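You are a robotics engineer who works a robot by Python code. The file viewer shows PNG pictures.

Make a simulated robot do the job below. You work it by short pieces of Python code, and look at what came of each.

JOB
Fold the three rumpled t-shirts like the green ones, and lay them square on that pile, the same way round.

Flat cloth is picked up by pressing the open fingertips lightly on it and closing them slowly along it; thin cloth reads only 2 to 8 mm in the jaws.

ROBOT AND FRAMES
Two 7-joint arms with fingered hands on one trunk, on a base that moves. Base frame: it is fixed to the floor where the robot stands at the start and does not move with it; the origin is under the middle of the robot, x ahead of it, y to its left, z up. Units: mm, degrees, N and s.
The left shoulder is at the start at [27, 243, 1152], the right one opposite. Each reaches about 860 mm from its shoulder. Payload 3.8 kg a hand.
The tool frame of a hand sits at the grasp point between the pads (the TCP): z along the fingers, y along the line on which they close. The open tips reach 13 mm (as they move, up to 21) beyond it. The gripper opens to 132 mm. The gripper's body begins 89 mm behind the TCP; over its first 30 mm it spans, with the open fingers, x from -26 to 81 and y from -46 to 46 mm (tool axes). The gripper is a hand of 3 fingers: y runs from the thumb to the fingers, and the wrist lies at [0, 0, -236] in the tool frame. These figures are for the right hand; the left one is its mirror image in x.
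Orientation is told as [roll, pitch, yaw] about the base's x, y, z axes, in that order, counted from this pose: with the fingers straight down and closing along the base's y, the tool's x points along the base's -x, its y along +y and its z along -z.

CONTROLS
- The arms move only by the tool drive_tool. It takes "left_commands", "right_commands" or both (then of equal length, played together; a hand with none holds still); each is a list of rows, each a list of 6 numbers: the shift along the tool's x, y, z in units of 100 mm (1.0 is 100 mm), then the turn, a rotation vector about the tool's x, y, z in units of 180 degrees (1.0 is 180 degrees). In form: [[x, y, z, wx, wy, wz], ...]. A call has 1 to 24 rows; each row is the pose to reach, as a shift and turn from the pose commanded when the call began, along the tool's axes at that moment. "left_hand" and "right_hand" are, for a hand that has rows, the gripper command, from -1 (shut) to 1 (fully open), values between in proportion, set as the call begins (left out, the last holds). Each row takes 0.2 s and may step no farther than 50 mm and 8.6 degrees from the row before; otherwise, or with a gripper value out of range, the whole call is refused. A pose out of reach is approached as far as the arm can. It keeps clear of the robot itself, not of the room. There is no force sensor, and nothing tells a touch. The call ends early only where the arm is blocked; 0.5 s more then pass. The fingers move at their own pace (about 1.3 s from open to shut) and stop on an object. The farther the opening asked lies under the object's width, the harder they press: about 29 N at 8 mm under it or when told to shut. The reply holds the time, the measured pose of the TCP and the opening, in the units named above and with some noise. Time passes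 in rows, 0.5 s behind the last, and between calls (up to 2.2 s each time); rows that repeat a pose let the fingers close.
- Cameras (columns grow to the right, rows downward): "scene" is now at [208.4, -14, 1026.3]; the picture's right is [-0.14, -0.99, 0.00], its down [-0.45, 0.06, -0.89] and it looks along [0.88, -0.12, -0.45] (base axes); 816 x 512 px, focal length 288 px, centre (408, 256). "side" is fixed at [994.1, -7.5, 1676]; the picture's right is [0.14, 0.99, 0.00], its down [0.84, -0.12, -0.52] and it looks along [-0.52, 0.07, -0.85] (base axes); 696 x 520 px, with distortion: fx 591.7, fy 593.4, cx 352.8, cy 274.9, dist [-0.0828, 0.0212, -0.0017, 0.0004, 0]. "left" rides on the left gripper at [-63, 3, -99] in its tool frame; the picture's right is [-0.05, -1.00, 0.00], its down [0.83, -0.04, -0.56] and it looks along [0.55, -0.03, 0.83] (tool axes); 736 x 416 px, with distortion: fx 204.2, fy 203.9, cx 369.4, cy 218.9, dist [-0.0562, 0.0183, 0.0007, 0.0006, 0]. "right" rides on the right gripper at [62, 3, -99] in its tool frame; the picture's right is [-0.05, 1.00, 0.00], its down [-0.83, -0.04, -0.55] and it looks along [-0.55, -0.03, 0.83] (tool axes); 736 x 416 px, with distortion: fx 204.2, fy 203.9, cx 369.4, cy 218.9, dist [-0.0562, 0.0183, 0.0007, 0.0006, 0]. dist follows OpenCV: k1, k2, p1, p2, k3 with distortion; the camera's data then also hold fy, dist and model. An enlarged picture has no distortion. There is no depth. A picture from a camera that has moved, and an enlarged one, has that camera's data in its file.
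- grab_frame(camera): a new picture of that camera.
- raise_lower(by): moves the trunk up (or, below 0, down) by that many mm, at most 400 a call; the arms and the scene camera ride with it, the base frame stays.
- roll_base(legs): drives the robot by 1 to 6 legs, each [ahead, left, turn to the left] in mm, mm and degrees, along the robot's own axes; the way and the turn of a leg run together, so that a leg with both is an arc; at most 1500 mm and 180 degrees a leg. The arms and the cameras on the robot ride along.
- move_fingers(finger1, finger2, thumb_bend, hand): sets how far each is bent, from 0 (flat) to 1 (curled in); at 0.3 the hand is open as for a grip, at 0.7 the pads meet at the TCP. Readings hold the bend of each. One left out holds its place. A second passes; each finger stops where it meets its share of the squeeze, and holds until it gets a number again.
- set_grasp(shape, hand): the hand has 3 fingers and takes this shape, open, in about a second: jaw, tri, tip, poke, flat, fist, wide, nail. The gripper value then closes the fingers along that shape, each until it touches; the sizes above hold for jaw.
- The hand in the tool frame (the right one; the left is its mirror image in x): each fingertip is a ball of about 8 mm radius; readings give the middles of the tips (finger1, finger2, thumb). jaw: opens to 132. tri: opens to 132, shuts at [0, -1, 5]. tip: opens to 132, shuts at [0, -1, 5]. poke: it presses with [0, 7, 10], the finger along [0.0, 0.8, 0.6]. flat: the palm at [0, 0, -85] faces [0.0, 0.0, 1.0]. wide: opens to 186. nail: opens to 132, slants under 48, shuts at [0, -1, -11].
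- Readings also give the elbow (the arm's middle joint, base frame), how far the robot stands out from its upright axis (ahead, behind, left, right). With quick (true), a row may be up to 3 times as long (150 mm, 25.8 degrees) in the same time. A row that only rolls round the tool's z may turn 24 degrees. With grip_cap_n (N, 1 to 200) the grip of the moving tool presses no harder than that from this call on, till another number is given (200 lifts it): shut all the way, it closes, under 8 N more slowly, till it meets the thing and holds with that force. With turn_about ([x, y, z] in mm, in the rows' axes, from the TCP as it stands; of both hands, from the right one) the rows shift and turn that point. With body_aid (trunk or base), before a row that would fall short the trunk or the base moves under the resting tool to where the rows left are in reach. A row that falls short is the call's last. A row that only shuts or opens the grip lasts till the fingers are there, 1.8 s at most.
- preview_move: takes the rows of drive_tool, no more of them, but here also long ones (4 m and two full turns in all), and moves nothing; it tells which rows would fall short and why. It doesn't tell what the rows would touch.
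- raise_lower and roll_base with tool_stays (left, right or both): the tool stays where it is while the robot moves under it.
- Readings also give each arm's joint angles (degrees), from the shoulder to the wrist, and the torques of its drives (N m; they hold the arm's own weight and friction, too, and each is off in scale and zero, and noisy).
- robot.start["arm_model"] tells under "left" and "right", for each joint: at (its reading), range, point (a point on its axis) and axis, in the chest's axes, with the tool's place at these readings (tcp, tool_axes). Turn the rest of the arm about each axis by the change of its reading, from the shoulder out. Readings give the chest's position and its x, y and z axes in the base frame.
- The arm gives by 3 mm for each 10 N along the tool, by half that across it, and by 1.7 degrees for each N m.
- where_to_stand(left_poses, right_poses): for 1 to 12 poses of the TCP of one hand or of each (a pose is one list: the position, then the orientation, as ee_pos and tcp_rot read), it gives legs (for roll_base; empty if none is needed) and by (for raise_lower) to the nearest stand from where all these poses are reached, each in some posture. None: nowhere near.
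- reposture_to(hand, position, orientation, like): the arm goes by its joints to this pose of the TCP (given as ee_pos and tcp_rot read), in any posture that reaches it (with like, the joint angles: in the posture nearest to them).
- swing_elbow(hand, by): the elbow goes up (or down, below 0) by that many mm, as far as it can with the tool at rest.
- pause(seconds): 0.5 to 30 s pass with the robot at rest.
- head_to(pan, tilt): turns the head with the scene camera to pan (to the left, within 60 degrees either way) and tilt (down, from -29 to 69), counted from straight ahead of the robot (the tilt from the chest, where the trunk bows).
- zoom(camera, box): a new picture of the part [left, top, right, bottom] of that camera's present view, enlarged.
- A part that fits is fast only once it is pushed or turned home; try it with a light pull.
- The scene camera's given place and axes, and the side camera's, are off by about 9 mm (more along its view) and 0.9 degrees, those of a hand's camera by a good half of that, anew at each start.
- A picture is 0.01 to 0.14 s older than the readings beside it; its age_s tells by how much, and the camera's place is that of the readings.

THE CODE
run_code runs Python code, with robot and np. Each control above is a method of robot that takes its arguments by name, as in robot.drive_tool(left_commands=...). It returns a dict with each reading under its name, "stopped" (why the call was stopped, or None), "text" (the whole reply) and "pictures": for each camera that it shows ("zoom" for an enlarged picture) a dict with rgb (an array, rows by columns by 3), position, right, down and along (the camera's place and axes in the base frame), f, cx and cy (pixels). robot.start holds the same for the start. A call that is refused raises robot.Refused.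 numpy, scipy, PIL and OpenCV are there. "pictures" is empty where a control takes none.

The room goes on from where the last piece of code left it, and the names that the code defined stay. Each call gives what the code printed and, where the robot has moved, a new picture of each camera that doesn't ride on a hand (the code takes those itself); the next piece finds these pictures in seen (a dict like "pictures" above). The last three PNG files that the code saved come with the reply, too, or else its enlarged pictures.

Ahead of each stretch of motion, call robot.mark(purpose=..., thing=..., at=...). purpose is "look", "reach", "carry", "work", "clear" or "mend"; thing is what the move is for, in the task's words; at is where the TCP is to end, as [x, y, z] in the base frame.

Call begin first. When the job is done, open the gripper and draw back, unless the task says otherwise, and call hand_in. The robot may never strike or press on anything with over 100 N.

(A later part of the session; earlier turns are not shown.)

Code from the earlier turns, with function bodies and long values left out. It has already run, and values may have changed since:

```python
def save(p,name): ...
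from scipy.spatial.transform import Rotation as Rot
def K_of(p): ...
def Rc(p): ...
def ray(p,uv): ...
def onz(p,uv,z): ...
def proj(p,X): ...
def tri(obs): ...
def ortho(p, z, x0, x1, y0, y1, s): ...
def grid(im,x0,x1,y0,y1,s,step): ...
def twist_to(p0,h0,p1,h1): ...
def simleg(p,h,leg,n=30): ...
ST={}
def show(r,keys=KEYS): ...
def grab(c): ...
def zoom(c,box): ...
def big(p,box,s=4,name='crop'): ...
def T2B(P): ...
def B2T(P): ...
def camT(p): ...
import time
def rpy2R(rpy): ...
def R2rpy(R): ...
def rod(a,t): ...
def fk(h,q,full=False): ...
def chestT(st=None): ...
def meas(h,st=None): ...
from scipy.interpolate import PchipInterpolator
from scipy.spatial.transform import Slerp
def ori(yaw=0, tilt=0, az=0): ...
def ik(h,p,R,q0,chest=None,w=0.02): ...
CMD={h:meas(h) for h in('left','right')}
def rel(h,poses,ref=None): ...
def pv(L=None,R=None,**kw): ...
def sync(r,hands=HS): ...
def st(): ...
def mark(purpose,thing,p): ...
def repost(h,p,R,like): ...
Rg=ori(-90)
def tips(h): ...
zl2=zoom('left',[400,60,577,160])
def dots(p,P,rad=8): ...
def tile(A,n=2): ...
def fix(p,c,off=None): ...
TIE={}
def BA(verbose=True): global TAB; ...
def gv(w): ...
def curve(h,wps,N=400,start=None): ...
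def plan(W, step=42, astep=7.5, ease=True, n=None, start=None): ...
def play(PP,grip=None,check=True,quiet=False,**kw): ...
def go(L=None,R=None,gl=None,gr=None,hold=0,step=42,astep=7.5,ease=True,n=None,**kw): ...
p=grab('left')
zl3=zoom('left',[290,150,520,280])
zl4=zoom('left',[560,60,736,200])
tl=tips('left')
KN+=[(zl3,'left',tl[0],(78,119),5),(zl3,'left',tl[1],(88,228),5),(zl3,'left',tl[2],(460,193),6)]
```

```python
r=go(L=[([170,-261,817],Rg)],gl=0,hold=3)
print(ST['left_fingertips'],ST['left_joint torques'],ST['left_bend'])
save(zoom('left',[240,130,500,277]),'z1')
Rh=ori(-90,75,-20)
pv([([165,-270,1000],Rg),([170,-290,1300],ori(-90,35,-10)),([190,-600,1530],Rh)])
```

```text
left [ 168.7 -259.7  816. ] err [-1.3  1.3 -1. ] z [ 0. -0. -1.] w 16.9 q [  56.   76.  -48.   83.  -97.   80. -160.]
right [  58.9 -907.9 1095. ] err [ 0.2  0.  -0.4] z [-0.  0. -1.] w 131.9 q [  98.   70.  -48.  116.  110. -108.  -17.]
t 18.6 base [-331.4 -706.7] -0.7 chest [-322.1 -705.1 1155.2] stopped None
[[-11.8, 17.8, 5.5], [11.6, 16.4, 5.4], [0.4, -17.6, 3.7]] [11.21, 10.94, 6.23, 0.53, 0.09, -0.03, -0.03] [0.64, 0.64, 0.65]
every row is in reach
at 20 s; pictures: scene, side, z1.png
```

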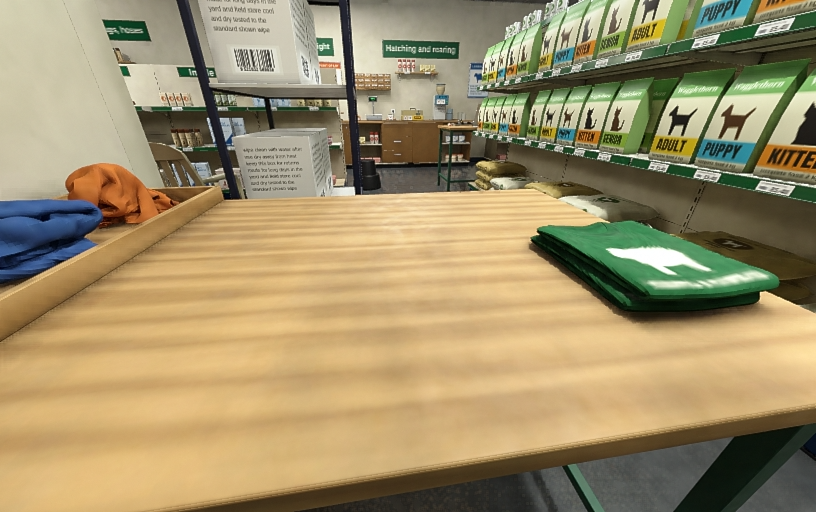

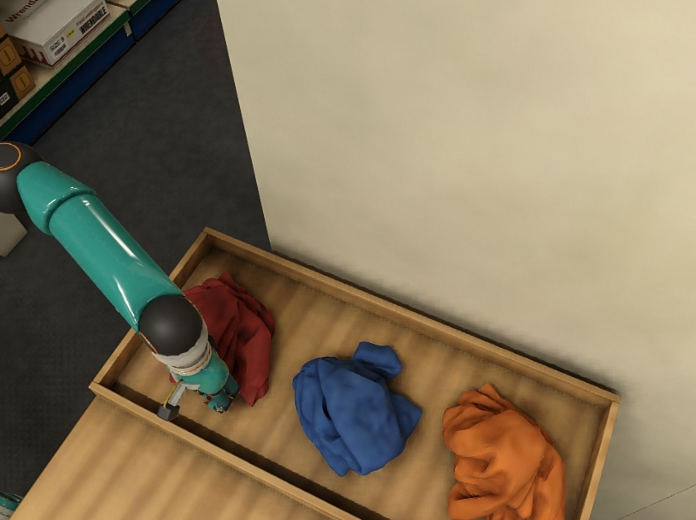

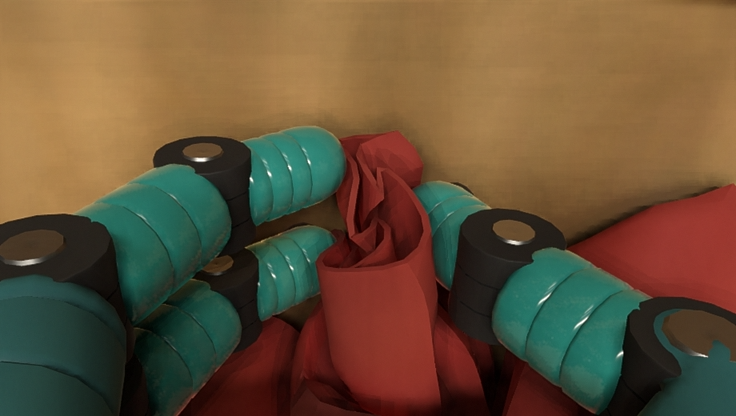

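```python
t0=time.time()
mark('carry','red t-shirt',[190,-620,1540])
r=go(L=[([168,-245,1000],Rg),([170,-260,1330],ori(-90,40,-10)),([180,-400,1510],ori(-90,65,-15)),([190,-620,1540],Rh)])
r=robot.head_to(pan=5,tilt=3);sync(r,());print(time.time()-t0)
```

```text
left [ 188.6 -618.5 1540. ] err [-1.4  1.5  0. ] z [ 0.9 -0.3 -0.3] w 0.3 q [ 131.   54.  -36.   86. -115.   90. -121.]
right [  58.9 -907.6 1095. ] err [ 0.3  0.3 -0.4] z [-0.  0. -1.] w 131.9 q [  97.   70.  -49.  116.  109. -108.  -18.]
t 26.3 base [-331.4 -706.7] -0.7 chest [-323.9 -705.7 1159.8] stopped None
92.47965264320374
at 28 s; pictures: scene, side
```

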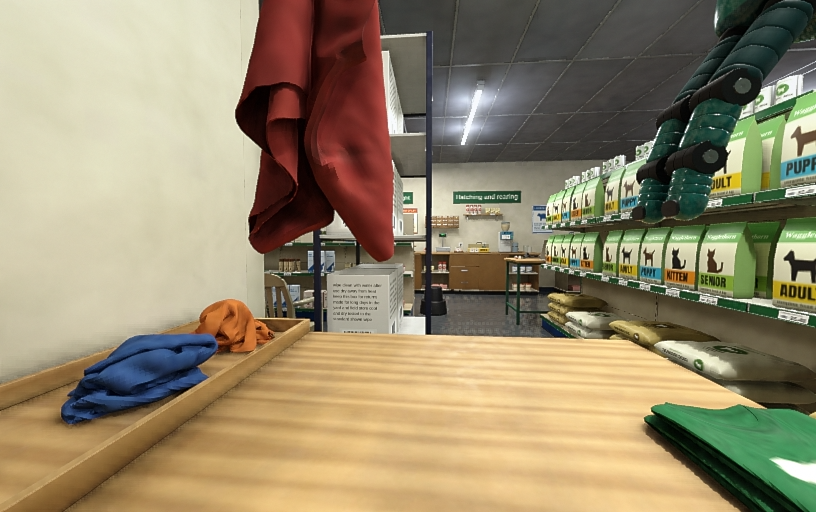

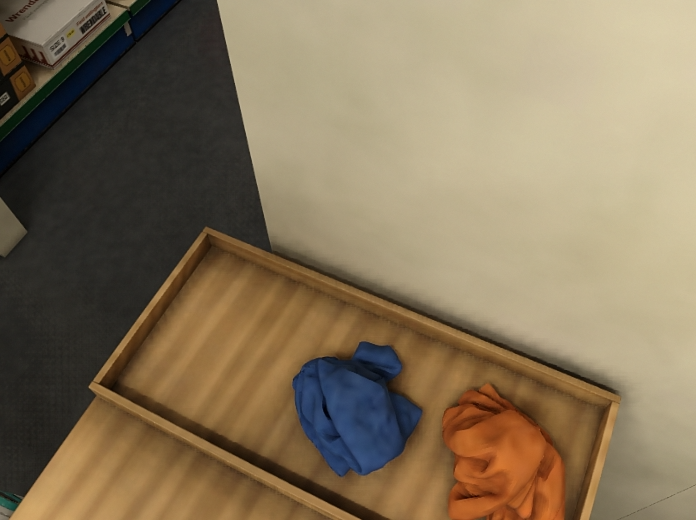

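```python
sA=zoom('scene',[200,130,440,280]);sB=zoom('scene',[200,0,440,150])
save({'rgb':np.vstack([sB['rgb'],sA['rgb']])},'z1')
lA=grab('left');rA=grab('right');save({'rgb':np.vstack([lA['rgb'],rA['rgb']])},'z2')
print(ST['left_fingertips'],ST['left_bend'])
```

```text
[[-12.6, 4.9, 4.5], [12.1, 8.0, 6.7], [0.2, -6.1, 4.0]] [0.71, 0.7, 0.7]
at 31 s; pictures: z1.png, z2.png
```

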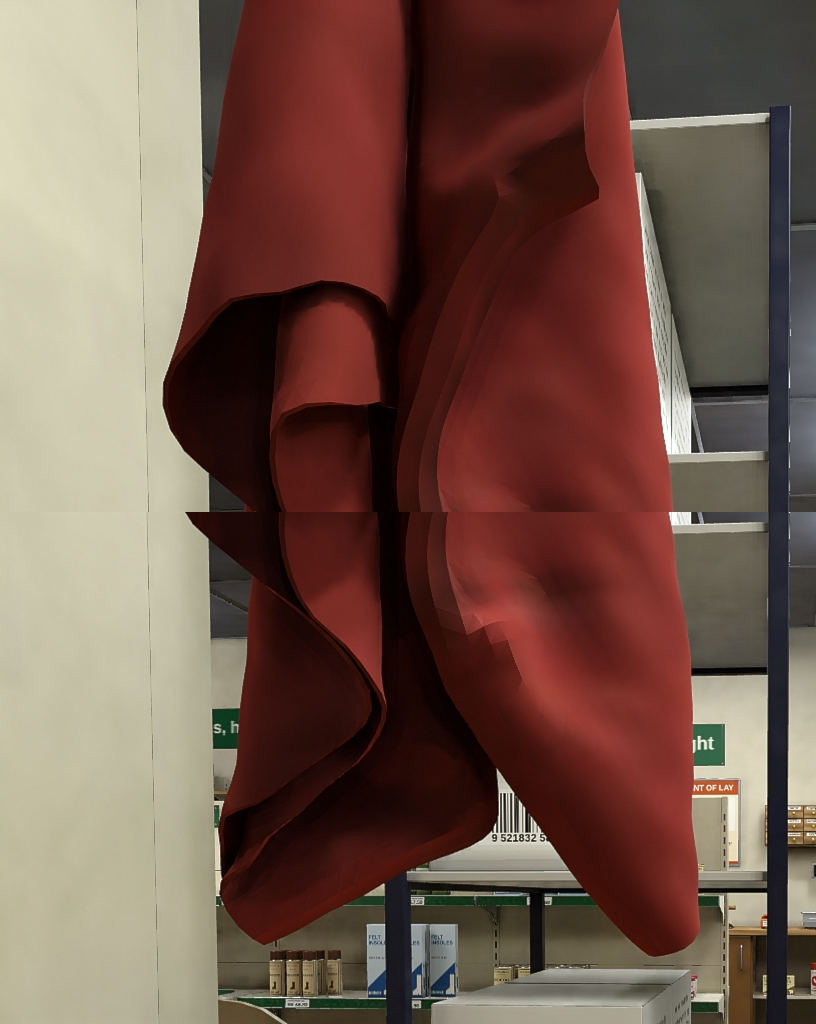

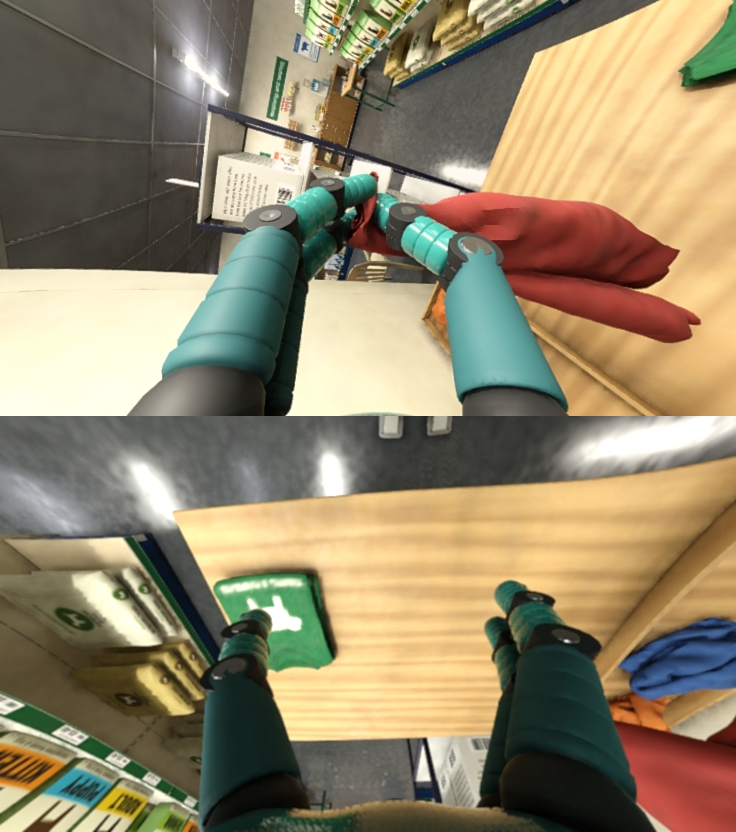

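```python
save(zoom('left',[480,180,736,360]),'z1')
save(zoom('scene',[225,170,361,265]),'z2')
save(zoom('scene',[290,0,426,95]),'z3')
```

```text
at 31 s; pictures: z1.png, z2.png, z3.png
```

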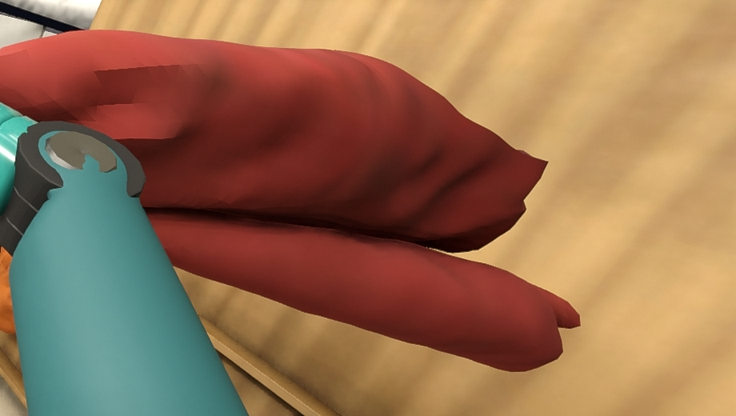

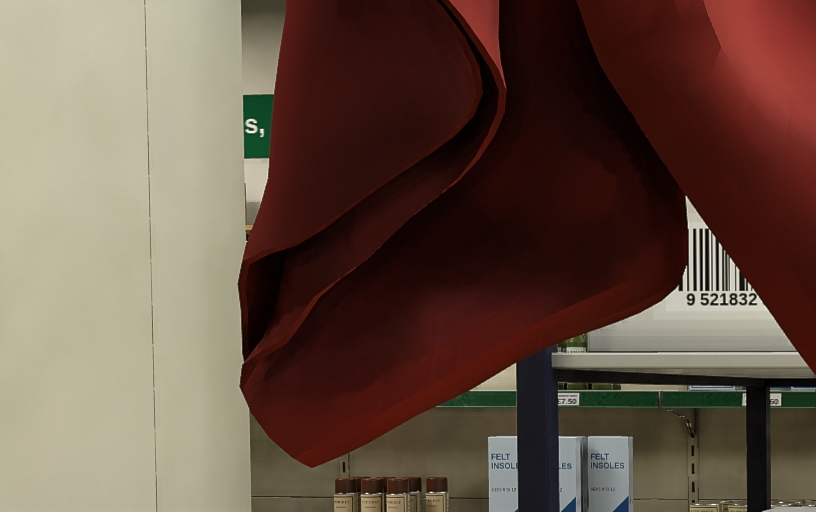

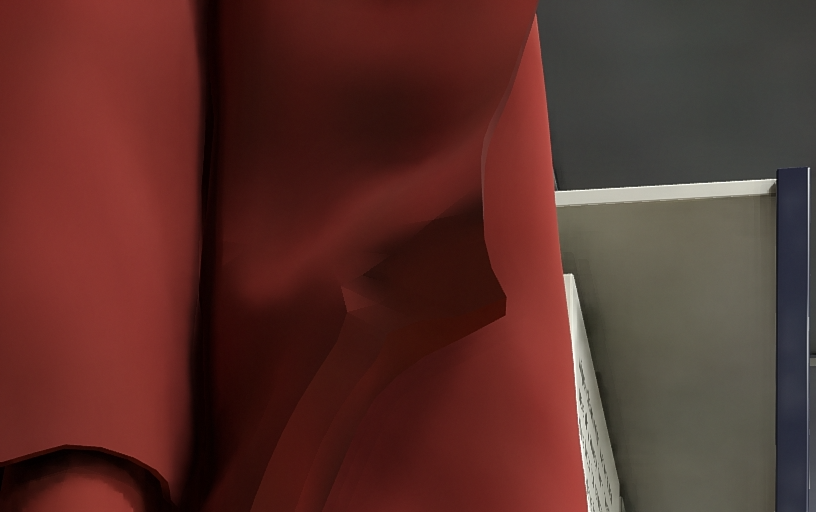

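```python
zA=zoom('left',[480,180,736,360]);zB=zoom('scene',[225,170,361,265]);zC=zoom('scene',[290,0,426,95])
def T3(*obs): return tri([(fix(p,c),u) for p,c,u in obs])
print('S2',T3((sA,'scene',(670,440)),(zA,'left',(547,162))),T3((sA,'scene',(670,440)),(zA,'left',(525,208))))
print('H2',T3((zB,'scene',(312,467)),(zA,'left',(580,323))),T3((zB,'scene',(312,467)),(zA,'left',(563,350))))
print('N2',T3((zC,'scene',(505,305)),(zA,'left',(547,162))))
zD=zoom('right',[600,280,736,416]);save(zD,'z1')
zE=zoom('scene',[320,190,456,275]);save(zE,'z2')
```

```text
S2 (array([ 165.2, -663.4, 1054.4]), [19.3, 9.0]) (array([ 163.7, -647.6, 1054.9]), [74.6, 34.1])
H2 (array([ 121.3, -571.3, 1059. ]), [9.5, 2.6]) (array([ 124.2, -560. , 1059.5]), [48.6, 13.3])
N2 (array([ 138.5, -652.8, 1231. ]), [9.3, 3.5])
at 31 s; pictures: z1.png, z2.png
```

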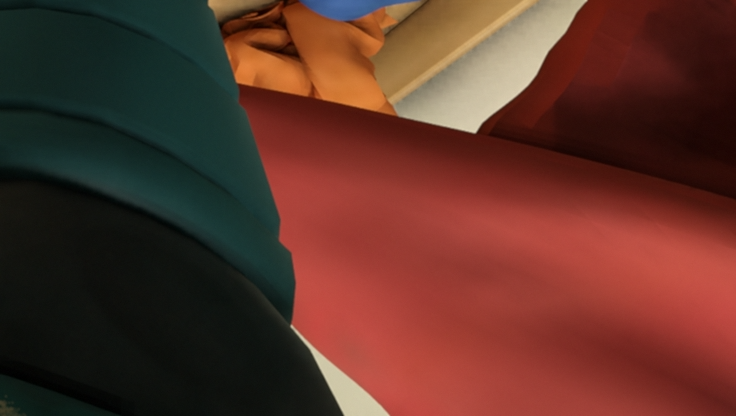

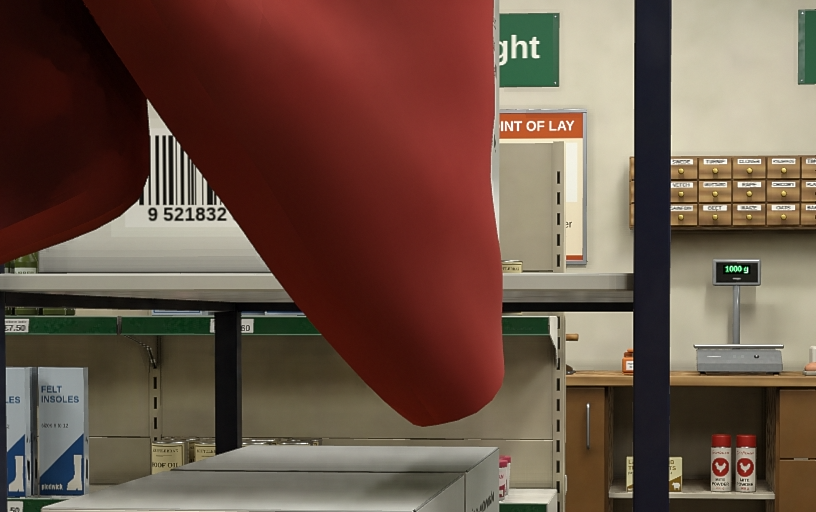

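```python
def frame(z,xhint):
    z=np.array(z,float);z/=np.linalg.norm(z);x=np.array(xhint,float);x-=z*(x@z);x/=np.linalg.norm(x);return np.c_[x,np.cross(z,x),z]
Rr=frame([0.35,0.92,0.12],[0,0,-1]);S2=np.array([165,-660,1072.])
pre=S2-120*Rr[:,2]
PP=plan({'right':[(pre,Rr)]});print(len(PP['right']))
pv(R=[PP['right'][len(PP['right'])//2],(pre,Rr),(S2,Rr),([220,-900,1330],ori(90,45,20)),([100,-900,830],ori(90,0,0))])
mark('reach','red t-shirt sleeve',S2)
r=play(PP,{'right':90})
rB=grab('right');save(rB,'right')
```

```text
17
every row is in reach
left [ 188.5 -618.4 1539.8] err [-1.5  1.6 -0.2] z [ 0.9 -0.3 -0.3] w 0.3 q [ 131.   54.  -36.   86. -115.   91. -121.]
right [ 121.9 -770.8 1057.7] err [-0.7  0.5  0.2] z [0.3 0.9 0.1] w 90.2 q [ 56.  75. -60. 121.  44.  22. -63.]
t 34.9 base [-331.4 -706.7] -0.7 chest [-324.8 -705.  1159. ] stopped None
at 35 s; pictures: scene, side, right.png
```

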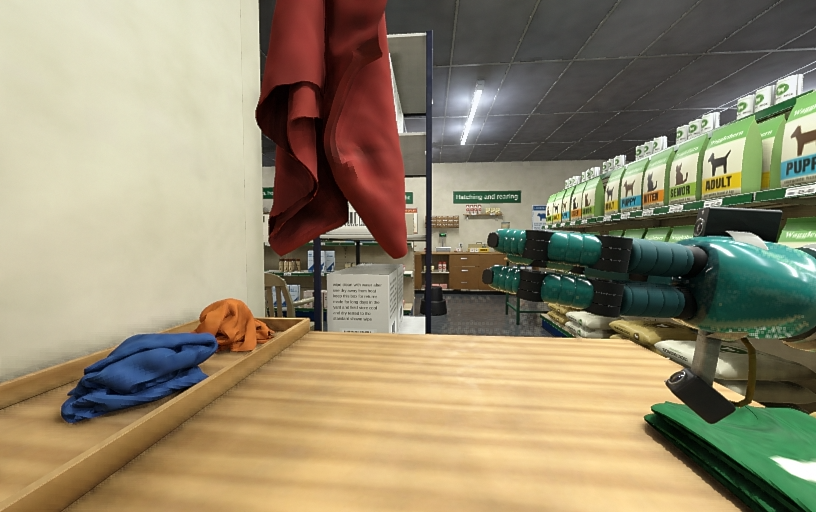

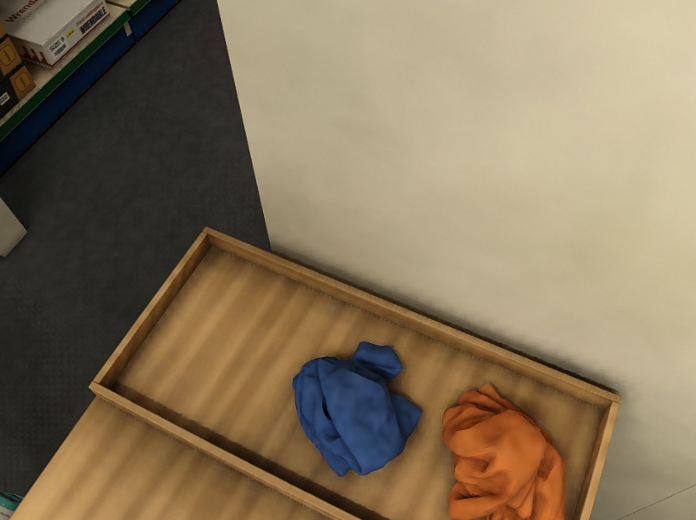

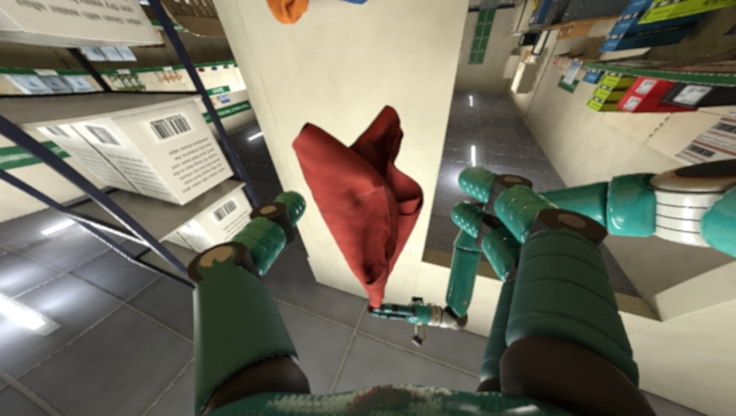

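```python
zF=zoom('right',[230,90,500,330]);zG=zoom('scene',[340,190,560,327]);r=robot.grab_frame(camera='right');print(r['t'] if 't' in r else r.keys())
save(zF,'z1');save({'rgb':dots(fix(zG,'scene'),tips('right'))},'z2')
print(proj(fix(zG,'scene'),tips('right')))
```

```text
dict_keys(['stopped', 'text', 'taken', 'pictures'])
[[594.9 328. ]
 [619.  189.7]
 [652.8 238.5]]
at 35 s; pictures: z1.png, z2.png
```

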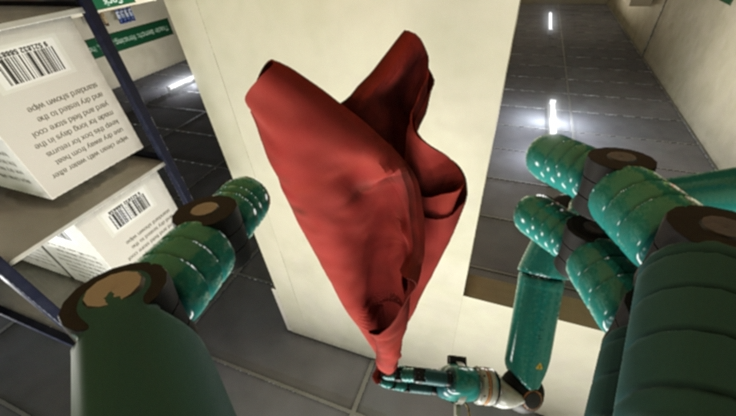

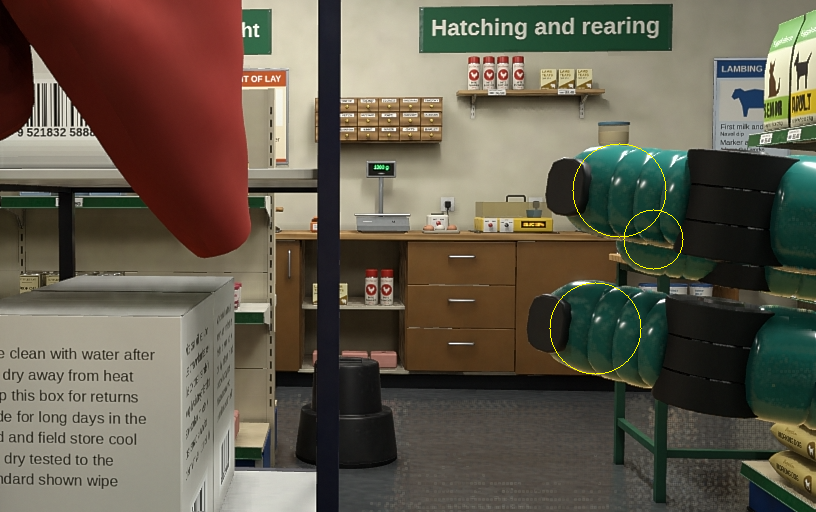

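```python
tr=tips('right');KN+=[(zG,'scene',tr[0],(593,327),4),(zG,'scene',tr[1],(616,191),4)]
print(T3((zG,'scene',(205,257)),(zF,'right',(272,60))),T3((zG,'scene',(247,237)),(zF,'right',(247,97))))
zH=zoom('right',[280,110,403,180]);save(zH,'z1')
zI=zoom('right',[330,215,453,320]);save(zI,'z2')
```

```text
(array([ 251. , -656.7, 1048.1]), [1.9, 1.1]) (array([ 263.2, -673.5, 1060.8]), [17.9, 9.7])
at 35 s; pictures: z1.png, z2.png
```

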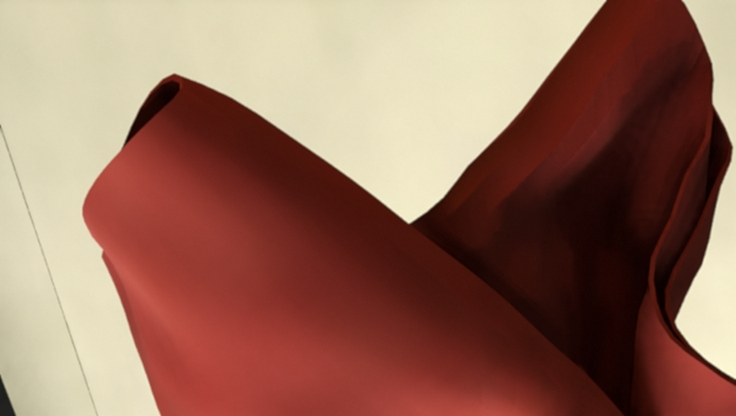

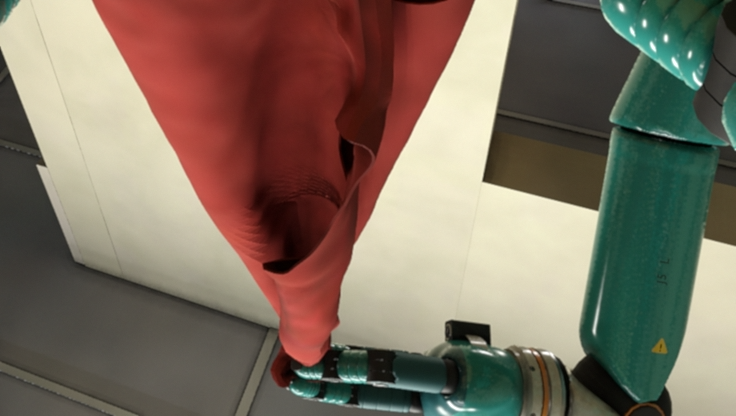

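```python
Rr2=frame([0.25,0.96,0.05],[0,0,-1])
mark('reach','red t-shirt sleeve',[195,-640,1400])
r=go(R=[([235,-790,1290],Rr2)])
rB=grab('right');save(rB,'right')
zF=zoom('right',[230,0,530,260]);save(zF,'z1')
```

```text
left [ 188.7 -618.4 1539.7] err [-1.3  1.6 -0.3] z [ 0.9 -0.3 -0.3] w 0.3 q [ 131.   54.  -36.   85. -115.   91. -121.]
right [ 234.9 -791.3 1288.4] err [-0.1 -1.3 -1.6] z [0.2 1.  0.1] w 90.2 q [110.  77. -84.  91.  20.  39.  -3.]
t 36.9 base [-331.4 -706.7] -0.7 chest [-324.5 -704.5 1157.4] stopped None
at 37 s; pictures: scene, side, right.png, z1.png
```

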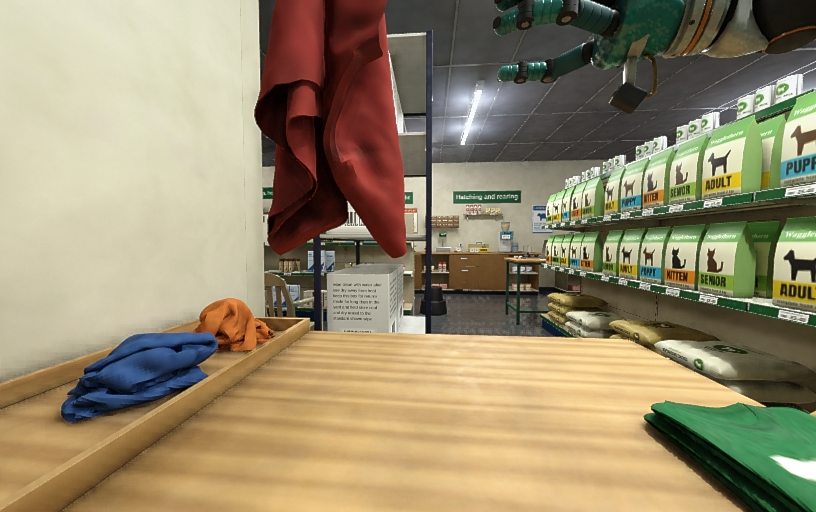

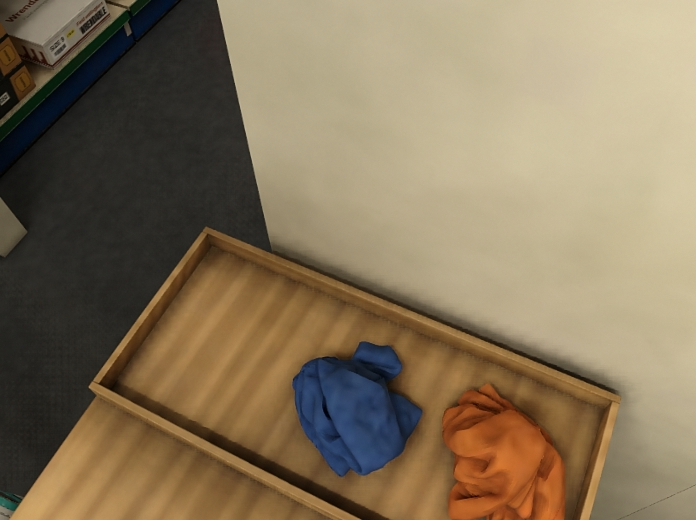

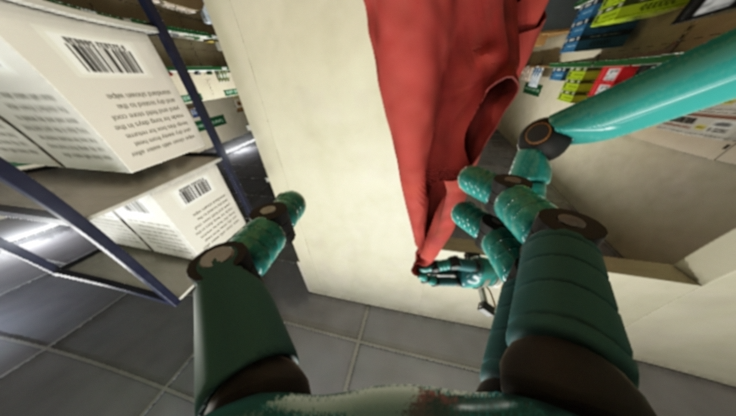

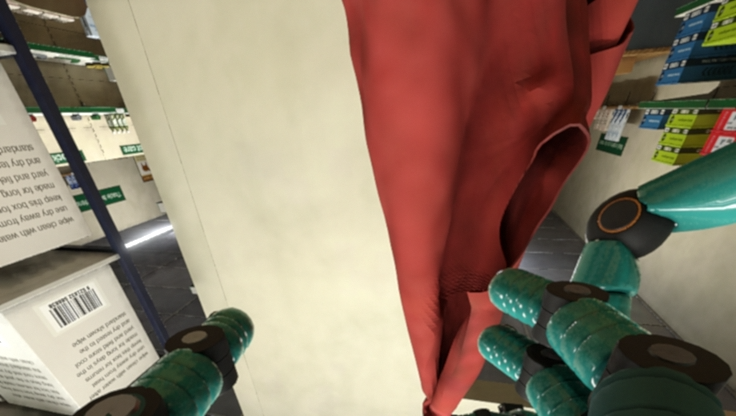

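```python
Rl3=ori(-90,42,-10);Rr3=frame([0.2,0.98,0.0],[0,0,-1])
L=[([175,-615,1390],Rl3)];R_=[([160,-725,1345],Rr3)]
r=go(L=L,R=R_,gr=70,step=32)
rB=grab('right');zF=zoom('right',[250,60,550,290]);save(zF,'z1')
zG=zoom('left',[250,100,600,300]);save(zG,'z2')
```

```text
left [ 175.7 -614.6 1390.6] err [0.7 0.4 0.6] z [ 0.7 -0.1 -0.7] w 0.3 q [ 137.   56.  -58.   84.  -90.  102. -118.]
right [ 159.9 -724.6 1344.4] err [-0.1  0.4 -0.6] z [0.2 1.  0. ] w 69.3 q [123.  78. -88. 104.  18.  28.   8.]
t 39.4 base [-331.5 -706.7] -0.7 chest [-324.8 -703.5 1159.6] stopped None
at 41 s; pictures: scene, side, z1.png, z2.png
```

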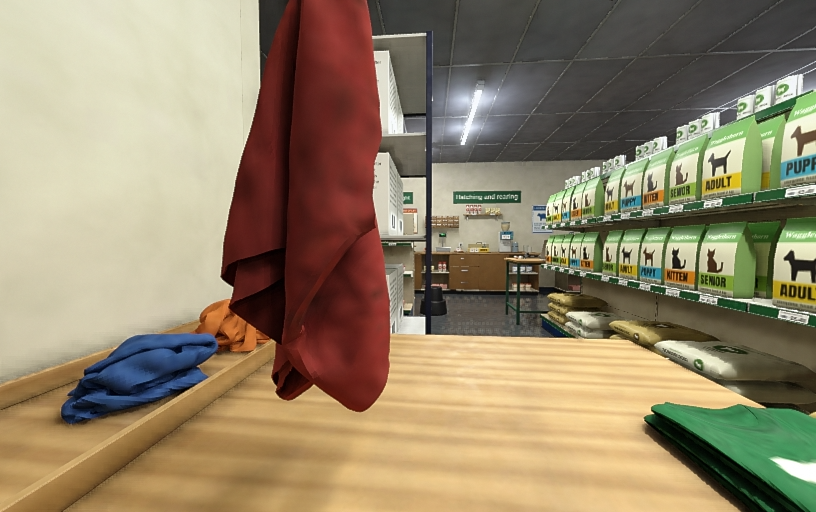

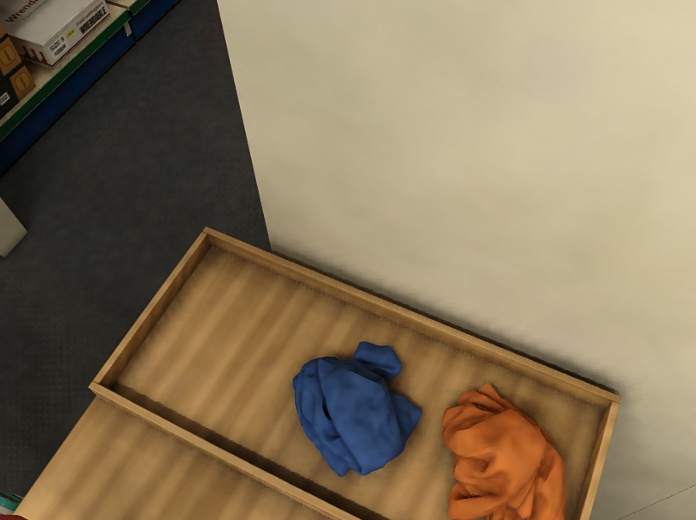

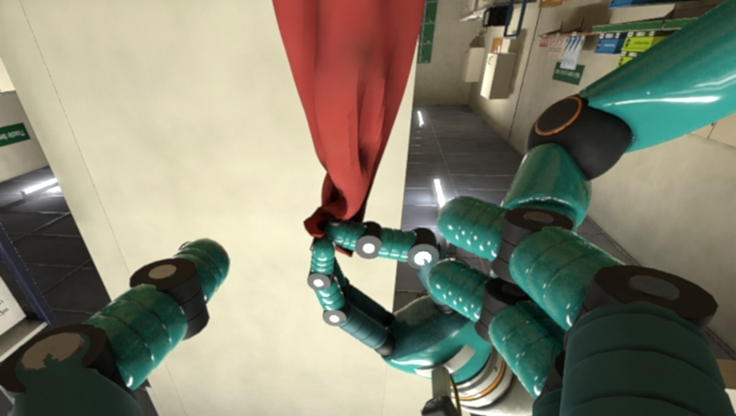

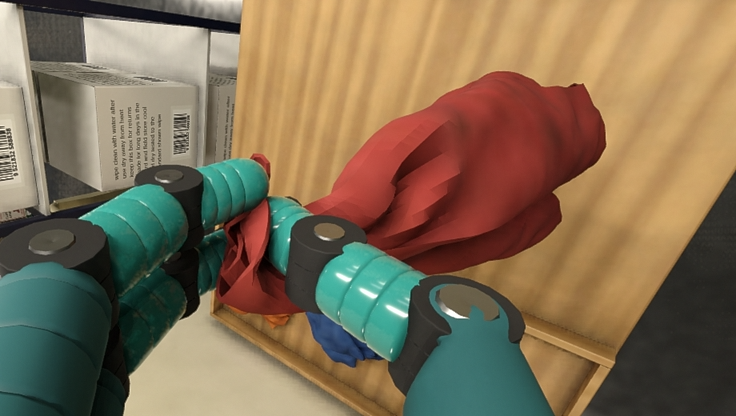

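```python
for z in (1360,1345,1330):
    print(z,'left ray',onz(fix(zG,'left'),(345,195),z),onz(fix(zG,'left'),(380,190),z))
q=fix(zF,'right')
def onplane(q,uv,axis,val):
    v=ray(q,uv)[0];return q['position']+v*(val-q['position'][axis])/v[axis]
for uv in[(345,200),(325,170),(375,170),(312,130),(390,130),(368,259),(424,268),(424,243),(368,232)]:
    print(uv,onplane(q,uv,1,-610))
print(tips('left'))
```

```text
1360 left ray [ 164.5 -620.7 1360. ] [ 153.8 -625.4 1360. ]
1345 left ray [ 171.8 -615.5 1345. ] [ 159.6 -620.9 1345. ]
1330 left ray [ 179.  -610.4 1330. ] [ 165.5 -616.4 1330. ]
(345, 200) [ 172.  -610.  1362.2]
(325, 170) [ 184.3 -610.  1343.5]
(375, 170) [ 154.1 -610.  1343.3]
(312, 130) [ 191.2 -610.  1320.7]
(390, 130) [ 146.9 -610.  1321.3]
(368, 259) [ 156. -610. 1404.]
(424, 268) [ 118.3 -610.  1408.5]
(424, 243) [ 120.5 -610.  1389.8]
(368, 232) [ 156.8 -610.  1383.7]
[[ 181.8 -627.4 1392. ]
 [ 186.6 -603.  1389.5]
 [ 173.7 -615.1 1383.6]]
at 41 s; pictures: none, as the robot has not moved
```

```python
mark('reach','red t-shirt sleeve',[170,-607,1346])
r=go(R=[([170,-607,1346],Rr3)],step=30)
r=go(R=[([170,-607,1346],Rr3)],gr=0,check=False)
print(ST['right_fingertips'])
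zF=zoom('right',[250,100,500,260]);save(zF,'z1')
```

```text
left [ 175.6 -614.9 1390.5] err [0.6 0.1 0.5] z [ 0.7 -0.1 -0.7] w 0.3 q [ 137.   56.  -58.   84.  -90.  102. -118.]
right [ 168.3 -607.1 1343.7] err [-1.7 -0.1 -2.3] z [0.2 1.  0. ] w 69.4 q [124.  60. -84.  98.  18.  16.   8.]
t 42.8 base [-331.5 -706.7] -0.8 chest [-324.9 -703.7 1159.6] stopped None
left [ 175.7 -614.5 1390.5] err [0.7 0.5 0.5] z [ 0.7 -0.1 -0.7] w 0.3 q [ 137.   56.  -58.   84.  -90.  102. -118.]
right [ 168.4 -607.4 1343.6] err [-1.6 -0.4 -2.4] z [0.2 1.  0. ] w 8.9 q [124.  61. -84.  98.  18.  16.   8.]
t 45.2 base [-331.4 -706.7] -0.7 chest [-324.8 -703.5 1159.6] stopped None
[[11.0, 14.1, 6.1], [-12.0, 14.2, 5.8], [-0.1, -12.9, 3.8]]
at 46 s; pictures: scene, side, z1.png
```

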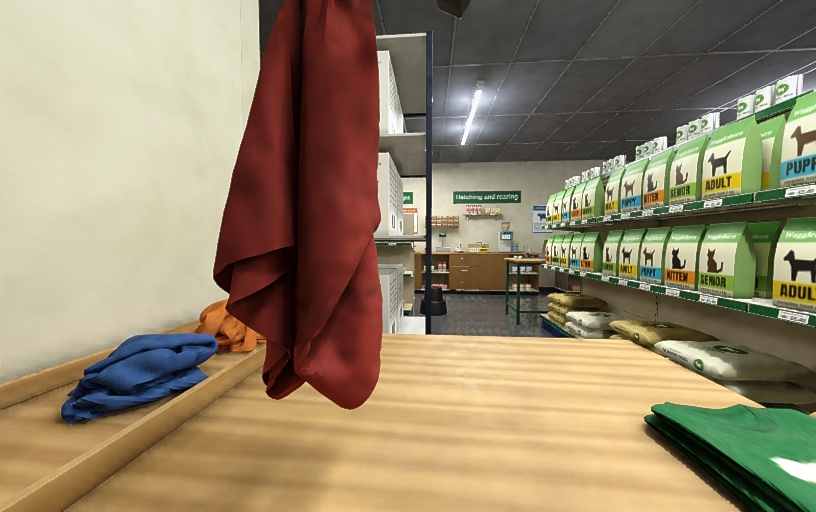

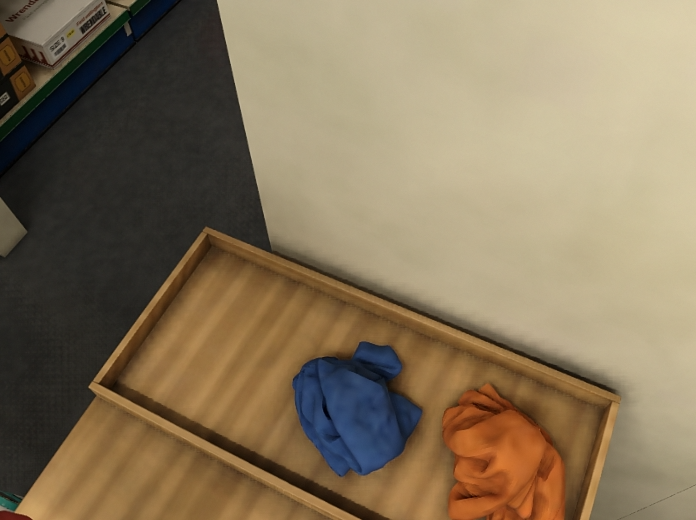

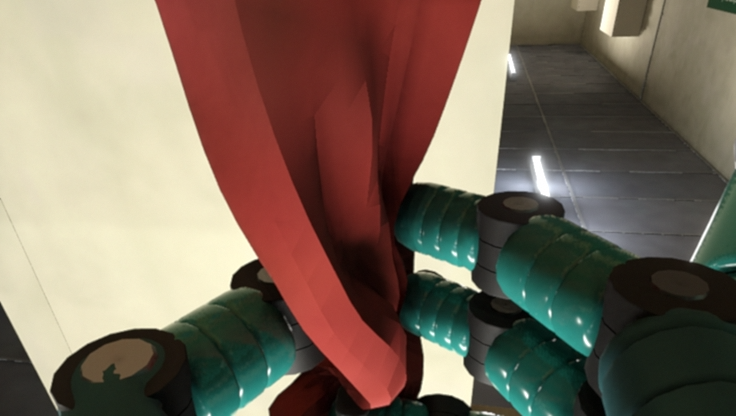

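```python
Rl4=frame([0.35,-0.9,0.25],[0,0,1])
Rmid=frame([0.85,-0.5,-0.15],[0.45,0.8,0.2])
print(np.degrees(Rot.from_matrix(Rl3.T@Rmid).magnitude()),np.degrees(Rot.from_matrix(Rl4.T@Rmid).magnitude()))
Rmid=Slerp([0,1],Rot.from_matrix([Rl3,Rl4]))(0.5).as_matrix();print(Rmid.round(2),np.degrees(Rot.from_matrix(Rl3.T@Rl4).magnitude()))
q=np.array(ST['left_joint angles'])
for p_,R_ in plan({'left':[([150,-590,1425],Rl3),([130,-450,1330],Rmid),([190,-560,990],Rl4)]})['left'][::3]:
    q,e=ik('left',p_,R_,q);print(q.round(),round(e))
```

```text
53.35953762086321 86.26321437956491
[[ 0.4 -0.2  0.9]
 [ 0.7 -0.5 -0.4]
 [ 0.6  0.8 -0.1]] 136.49593458901447
[ 139.   57.  -58.   83.  -89.  104. -119.] 0
[ 134.   71.  -52.  100.  -92.   99. -129.] 0
[ 117.   92.  -42.  120.  -95.   79. -144.] 0
[  99.  118.  -46.  133.  -99.   35. -159.] 0
[ 129.  124.  -99.  139. -148.    9. -146.] 0
[ 167.  135. -144.  131. -161.  -10. -169.] 94
[ 167.  140. -144.  122. -161.  -32. -169.] 259
[  38.   54.  -32.   81. -161.  -58. -169.] 207
at 46 s; pictures: none, as the robot has not moved
```

```python
Rl4=frame([0.4,-0.78,0.48],[0,0,-1])
Rmid=Slerp([0,1],Rot.from_matrix([Rl3,Rl4]))(0.5).as_matrix();print(np.degrees(Rot.from_matrix(Rl3.T@Rl4).magnitude()))
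Lw=[([150,-585,1425],Rl3),([150,-450,1300],Rmid),([180,-590,1020],Rl4)]
Rw=[([170,-612,1346],Rr3),([165,-680,1440],Rr3),([165,-700,1530],Rr3)]
def simq(h,poses,every=3):
    q=np.array(ST[h+'_joint angles'])
    for i,(p_,R_) in enumerate(poses):
        q,e=ik(h,p_,R_,q)
        if i%every==0 or i==len(poses)-1: print(h[0],i,q.round(),round(e))
PP=plan({'left':Lw,'right':Rw});simq('left',PP['left'])
pv(PP['left'],PP['right'])
```

```text
108.2646527174329
l 0 [ 139.   57.  -58.   84.  -89.  104. -119.] 0
l 3 [ 127.   73.  -46.   91.  -80.   96. -120.] 0
l 6 [  93.   96.  -30.  102.  -60.   68. -128.] 0
l 9 [ 128.  114.  -98.  113.  -15.   37. -169.] 0
l 12 [  22.   73.    4.  115.  -28.   31. -169.] 0
l 15 [  23.   28.    5.  106.  -53.   47. -169.] 0
l 17 [  29.   -4.   25.   97.  -74.   74. -169.] 0
every row is in reach
at 47 s; pictures: scene, side
```

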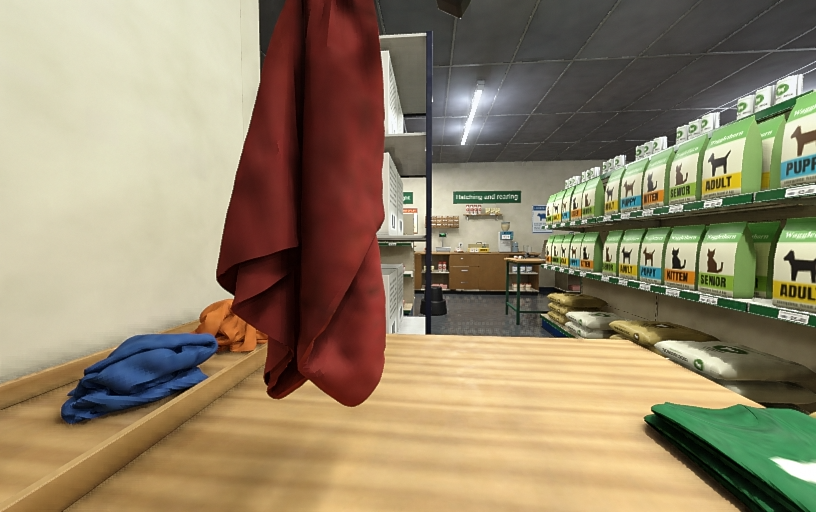

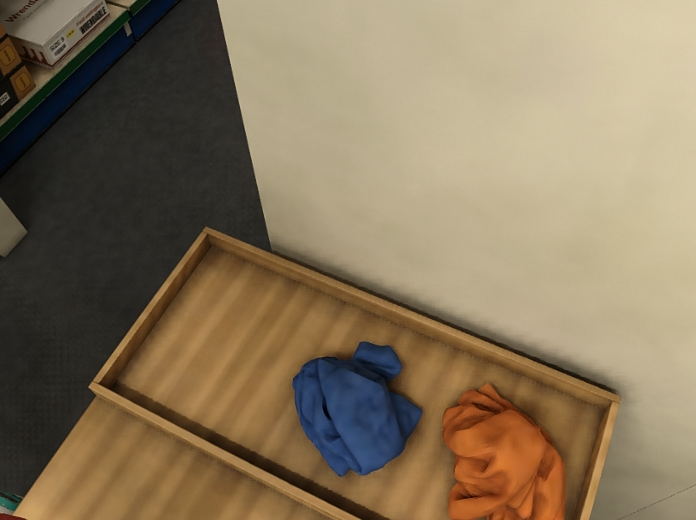

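```python
Rl4=frame([0.4,-0.87,0.28],[0,0,1])
Ra=frame([0.75,-0.25,-0.6],[-0.35,0.6,-0.7]);Rb=frame([0.7,-0.65,-0.15],[-0.6,-0.75,-0.2])
print([round(np.degrees(Rot.from_matrix(a.T@b).magnitude())) for a,b in[(Rl3,Ra),(Ra,Rb),(Rb,Rl4)]])
Lw=[([152,-590,1422],Rl3),([150,-480,1380],Ra),([160,-470,1170],Rb),([185,-600,1030],Rl4)]
Rw=[([170,-612,1346],Rr3),([168,-660,1400],Rr3),([165,-700,1500],Rr3),([165,-700,1520],Rr3)]
PP=plan({'left':Lw,'right':Rw},astep=8.2);simq('left',PP['left'],4);print(len(PP['left']))
mark('reach','red t-shirt other sleeve',[230,-720,1090])
r=go(L=[(CMD['left'][0],None)],gl=25,check=False,quiet=True)
r=play(PP,{'left':70})
zF=zoom('left',[220,20,520,260]);save(zF,'z1');zG=zoom('scene',[320,150,540,287]);save(zG,'z2')
```

```text
[48, 102, 106]
l 0 [ 139.   57.  -58.   84.  -89.  104. -119.] 0
l 4 [131.  75. -51.  95. -85.  99. -99.] 0
l 8 [117.  88. -44. 106. -80.  84. -73.] 0
l 12 [ 98. 103. -43. 115. -67.  57. -55.] 0
l 16 [ 84. 115. -55. 125. -47.  22. -54.] 0
l 20 [ 120.  114. -111.  129.   31.   10. -119.] 0
l 24 [ 113.  104. -117.  120.   48.   29. -112.] 0
l 28 [ 103.   88. -119.  113.   61.   47. -100.] 0
l 32 [  94.   72. -118.  105.   73.   62.  -85.] 0
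l 33 [  93.   70. -117.  104.   74.   63.  -83.] 0
34
Traceback (most recent call last):
  File "code35", line 10, in <module>
    r=play(PP,{'left':70})
  File "code18", line 30, in play
    if 'fall short' in t: raise RuntimeError(t)
                          ^^^^^^^^^^^^^^^^^^^^^
RuntimeError: left hand would fall short: row 19, 20, 21, 22, 23, 24 (row 19: joint 3, 4 at its end (1 is at the shoulder); short by 12.0 mm and 144.0 degrees; another posture of the arm reaches the last pose; with body_aid the robot looks for a place from which the rows are in reach)
left fingertips at the last pose, as now bent (base frame): [[957.0, -381.0, 1018.0], [951.0, -380.0, 1041.0], [960.0, -338.0, 1029.0]]
right fingertips at the last pose, as now bent (base frame): [[1016.0, -430.0, 1506.0], [1016.0, -430.0, 1530.0], [1027.0, -421.0, 1519.0]]
at 50 s; pictures: scene, side
```

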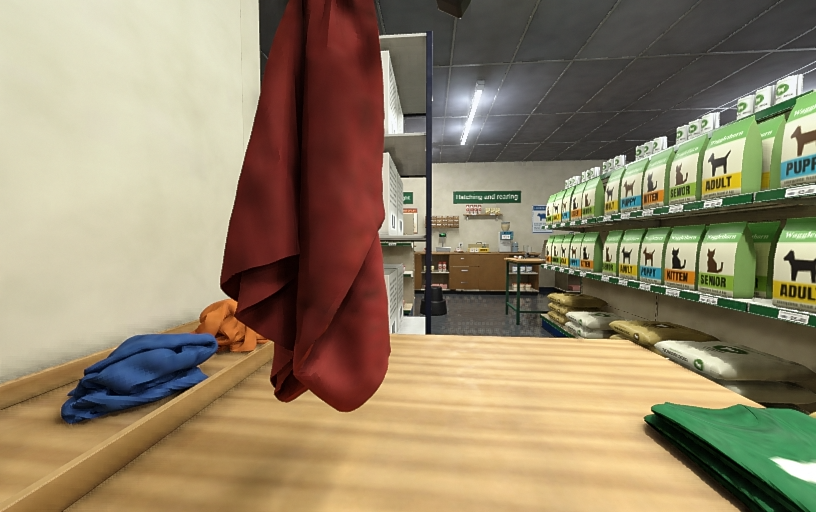

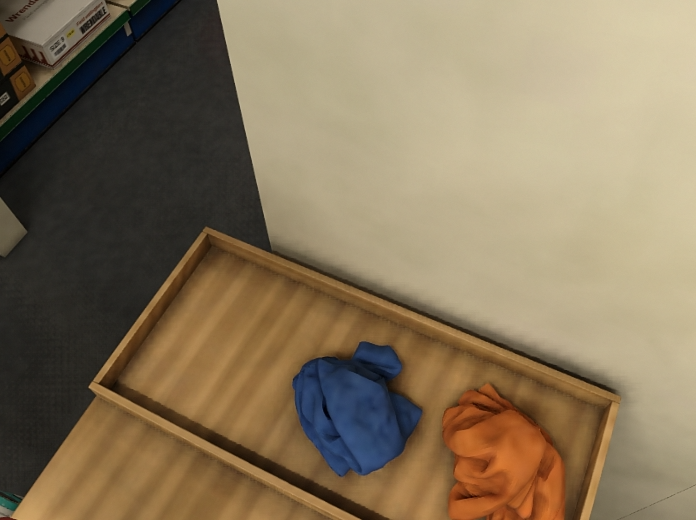

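```python
def rel(h,poses,ref=None):
    p0,Rr_=ref or CMD[h];out=[];prev=np.zeros(3)
    for p,R in poses:
        v=Rot.from_matrix(Rr_.T@R).as_rotvec();n=np.linalg.norm(v)
        if n>1e-6:
            alt=v*(1-2*np.pi/n)
            if np.linalg.norm(alt-prev)<np.linalg.norm(v-prev): v=alt
        prev=v;out.append([float(x) for x in np.r_[Rr_.T@(np.array(p)-p0)/100,v/np.pi]])
    return out
Ra=frame([0.6,-0.35,-0.7],[-0.55,0.45,-0.7]);Rb=frame([0.4,-0.8,-0.4],[-0.9,-0.45,0.0])
print([round(np.degrees(Rot.from_matrix(a.T@b).magnitude())) for a,b in[(Rl3,Ra),(Ra,Rb),(Rb,Rl4)]])
Lw=[([152,-590,1422],Rl3),([160,-490,1350],Ra),([190,-520,1130],Rb),([185,-600,1030],Rl4)]
PP=plan({'left':Lw,'right':Rw},astep=8.2);simq('left',PP['left'],4);print(len(PP['left']))
r=play(PP,{'left':70})
zF=zoom('left',[220,20,520,260]);save(zF,'z1');zG=zoom('scene',[320,150,540,287]);save(zG,'z2')
```

```text
[60, 83, 97]
l 0 [ 139.   57.  -58.   84.  -89.  104. -119.] 0
l 4 [ 133.   70.  -53.   87.  -82.  102. -101.] 0
l 8 [119.  82. -47.  97. -76.  90. -74.] 0
l 12 [102.  89. -46. 102. -64.  73. -56.] 0
l 16 [ 82.  94. -48. 108. -50.  49. -48.] 0
l 20 [ 66.  90. -47. 108. -28.  36. -50.] 0
l 24 [ 54.  80. -44. 103.  -9.  37. -49.] 0
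l 28 [ 44.  68. -41. 102.   7.  35. -45.] 0
l 31 [ 39.  60. -39. 104.  16.  31. -42.] 0
32
left [ 183.4 -600.6 1027.9] err [-1.6 -0.6 -2.1] z [ 0.4 -0.9  0.3] w 69.4 q [ 44.  65. -48. 104.  30.  34. -54.]
right [ 165.3 -698.5 1519.6] err [ 0.3  1.5 -0.4] z [0.2 1.  0. ] w 0.0 q [148.  66. -99.  76.  14.  42.  31.]
t 58.1 base [-331.4 -706.7] -0.7 chest [-324.9 -704.4 1156.9] stopped None
at 58 s; pictures: scene, side, z1.png, z2.png
```

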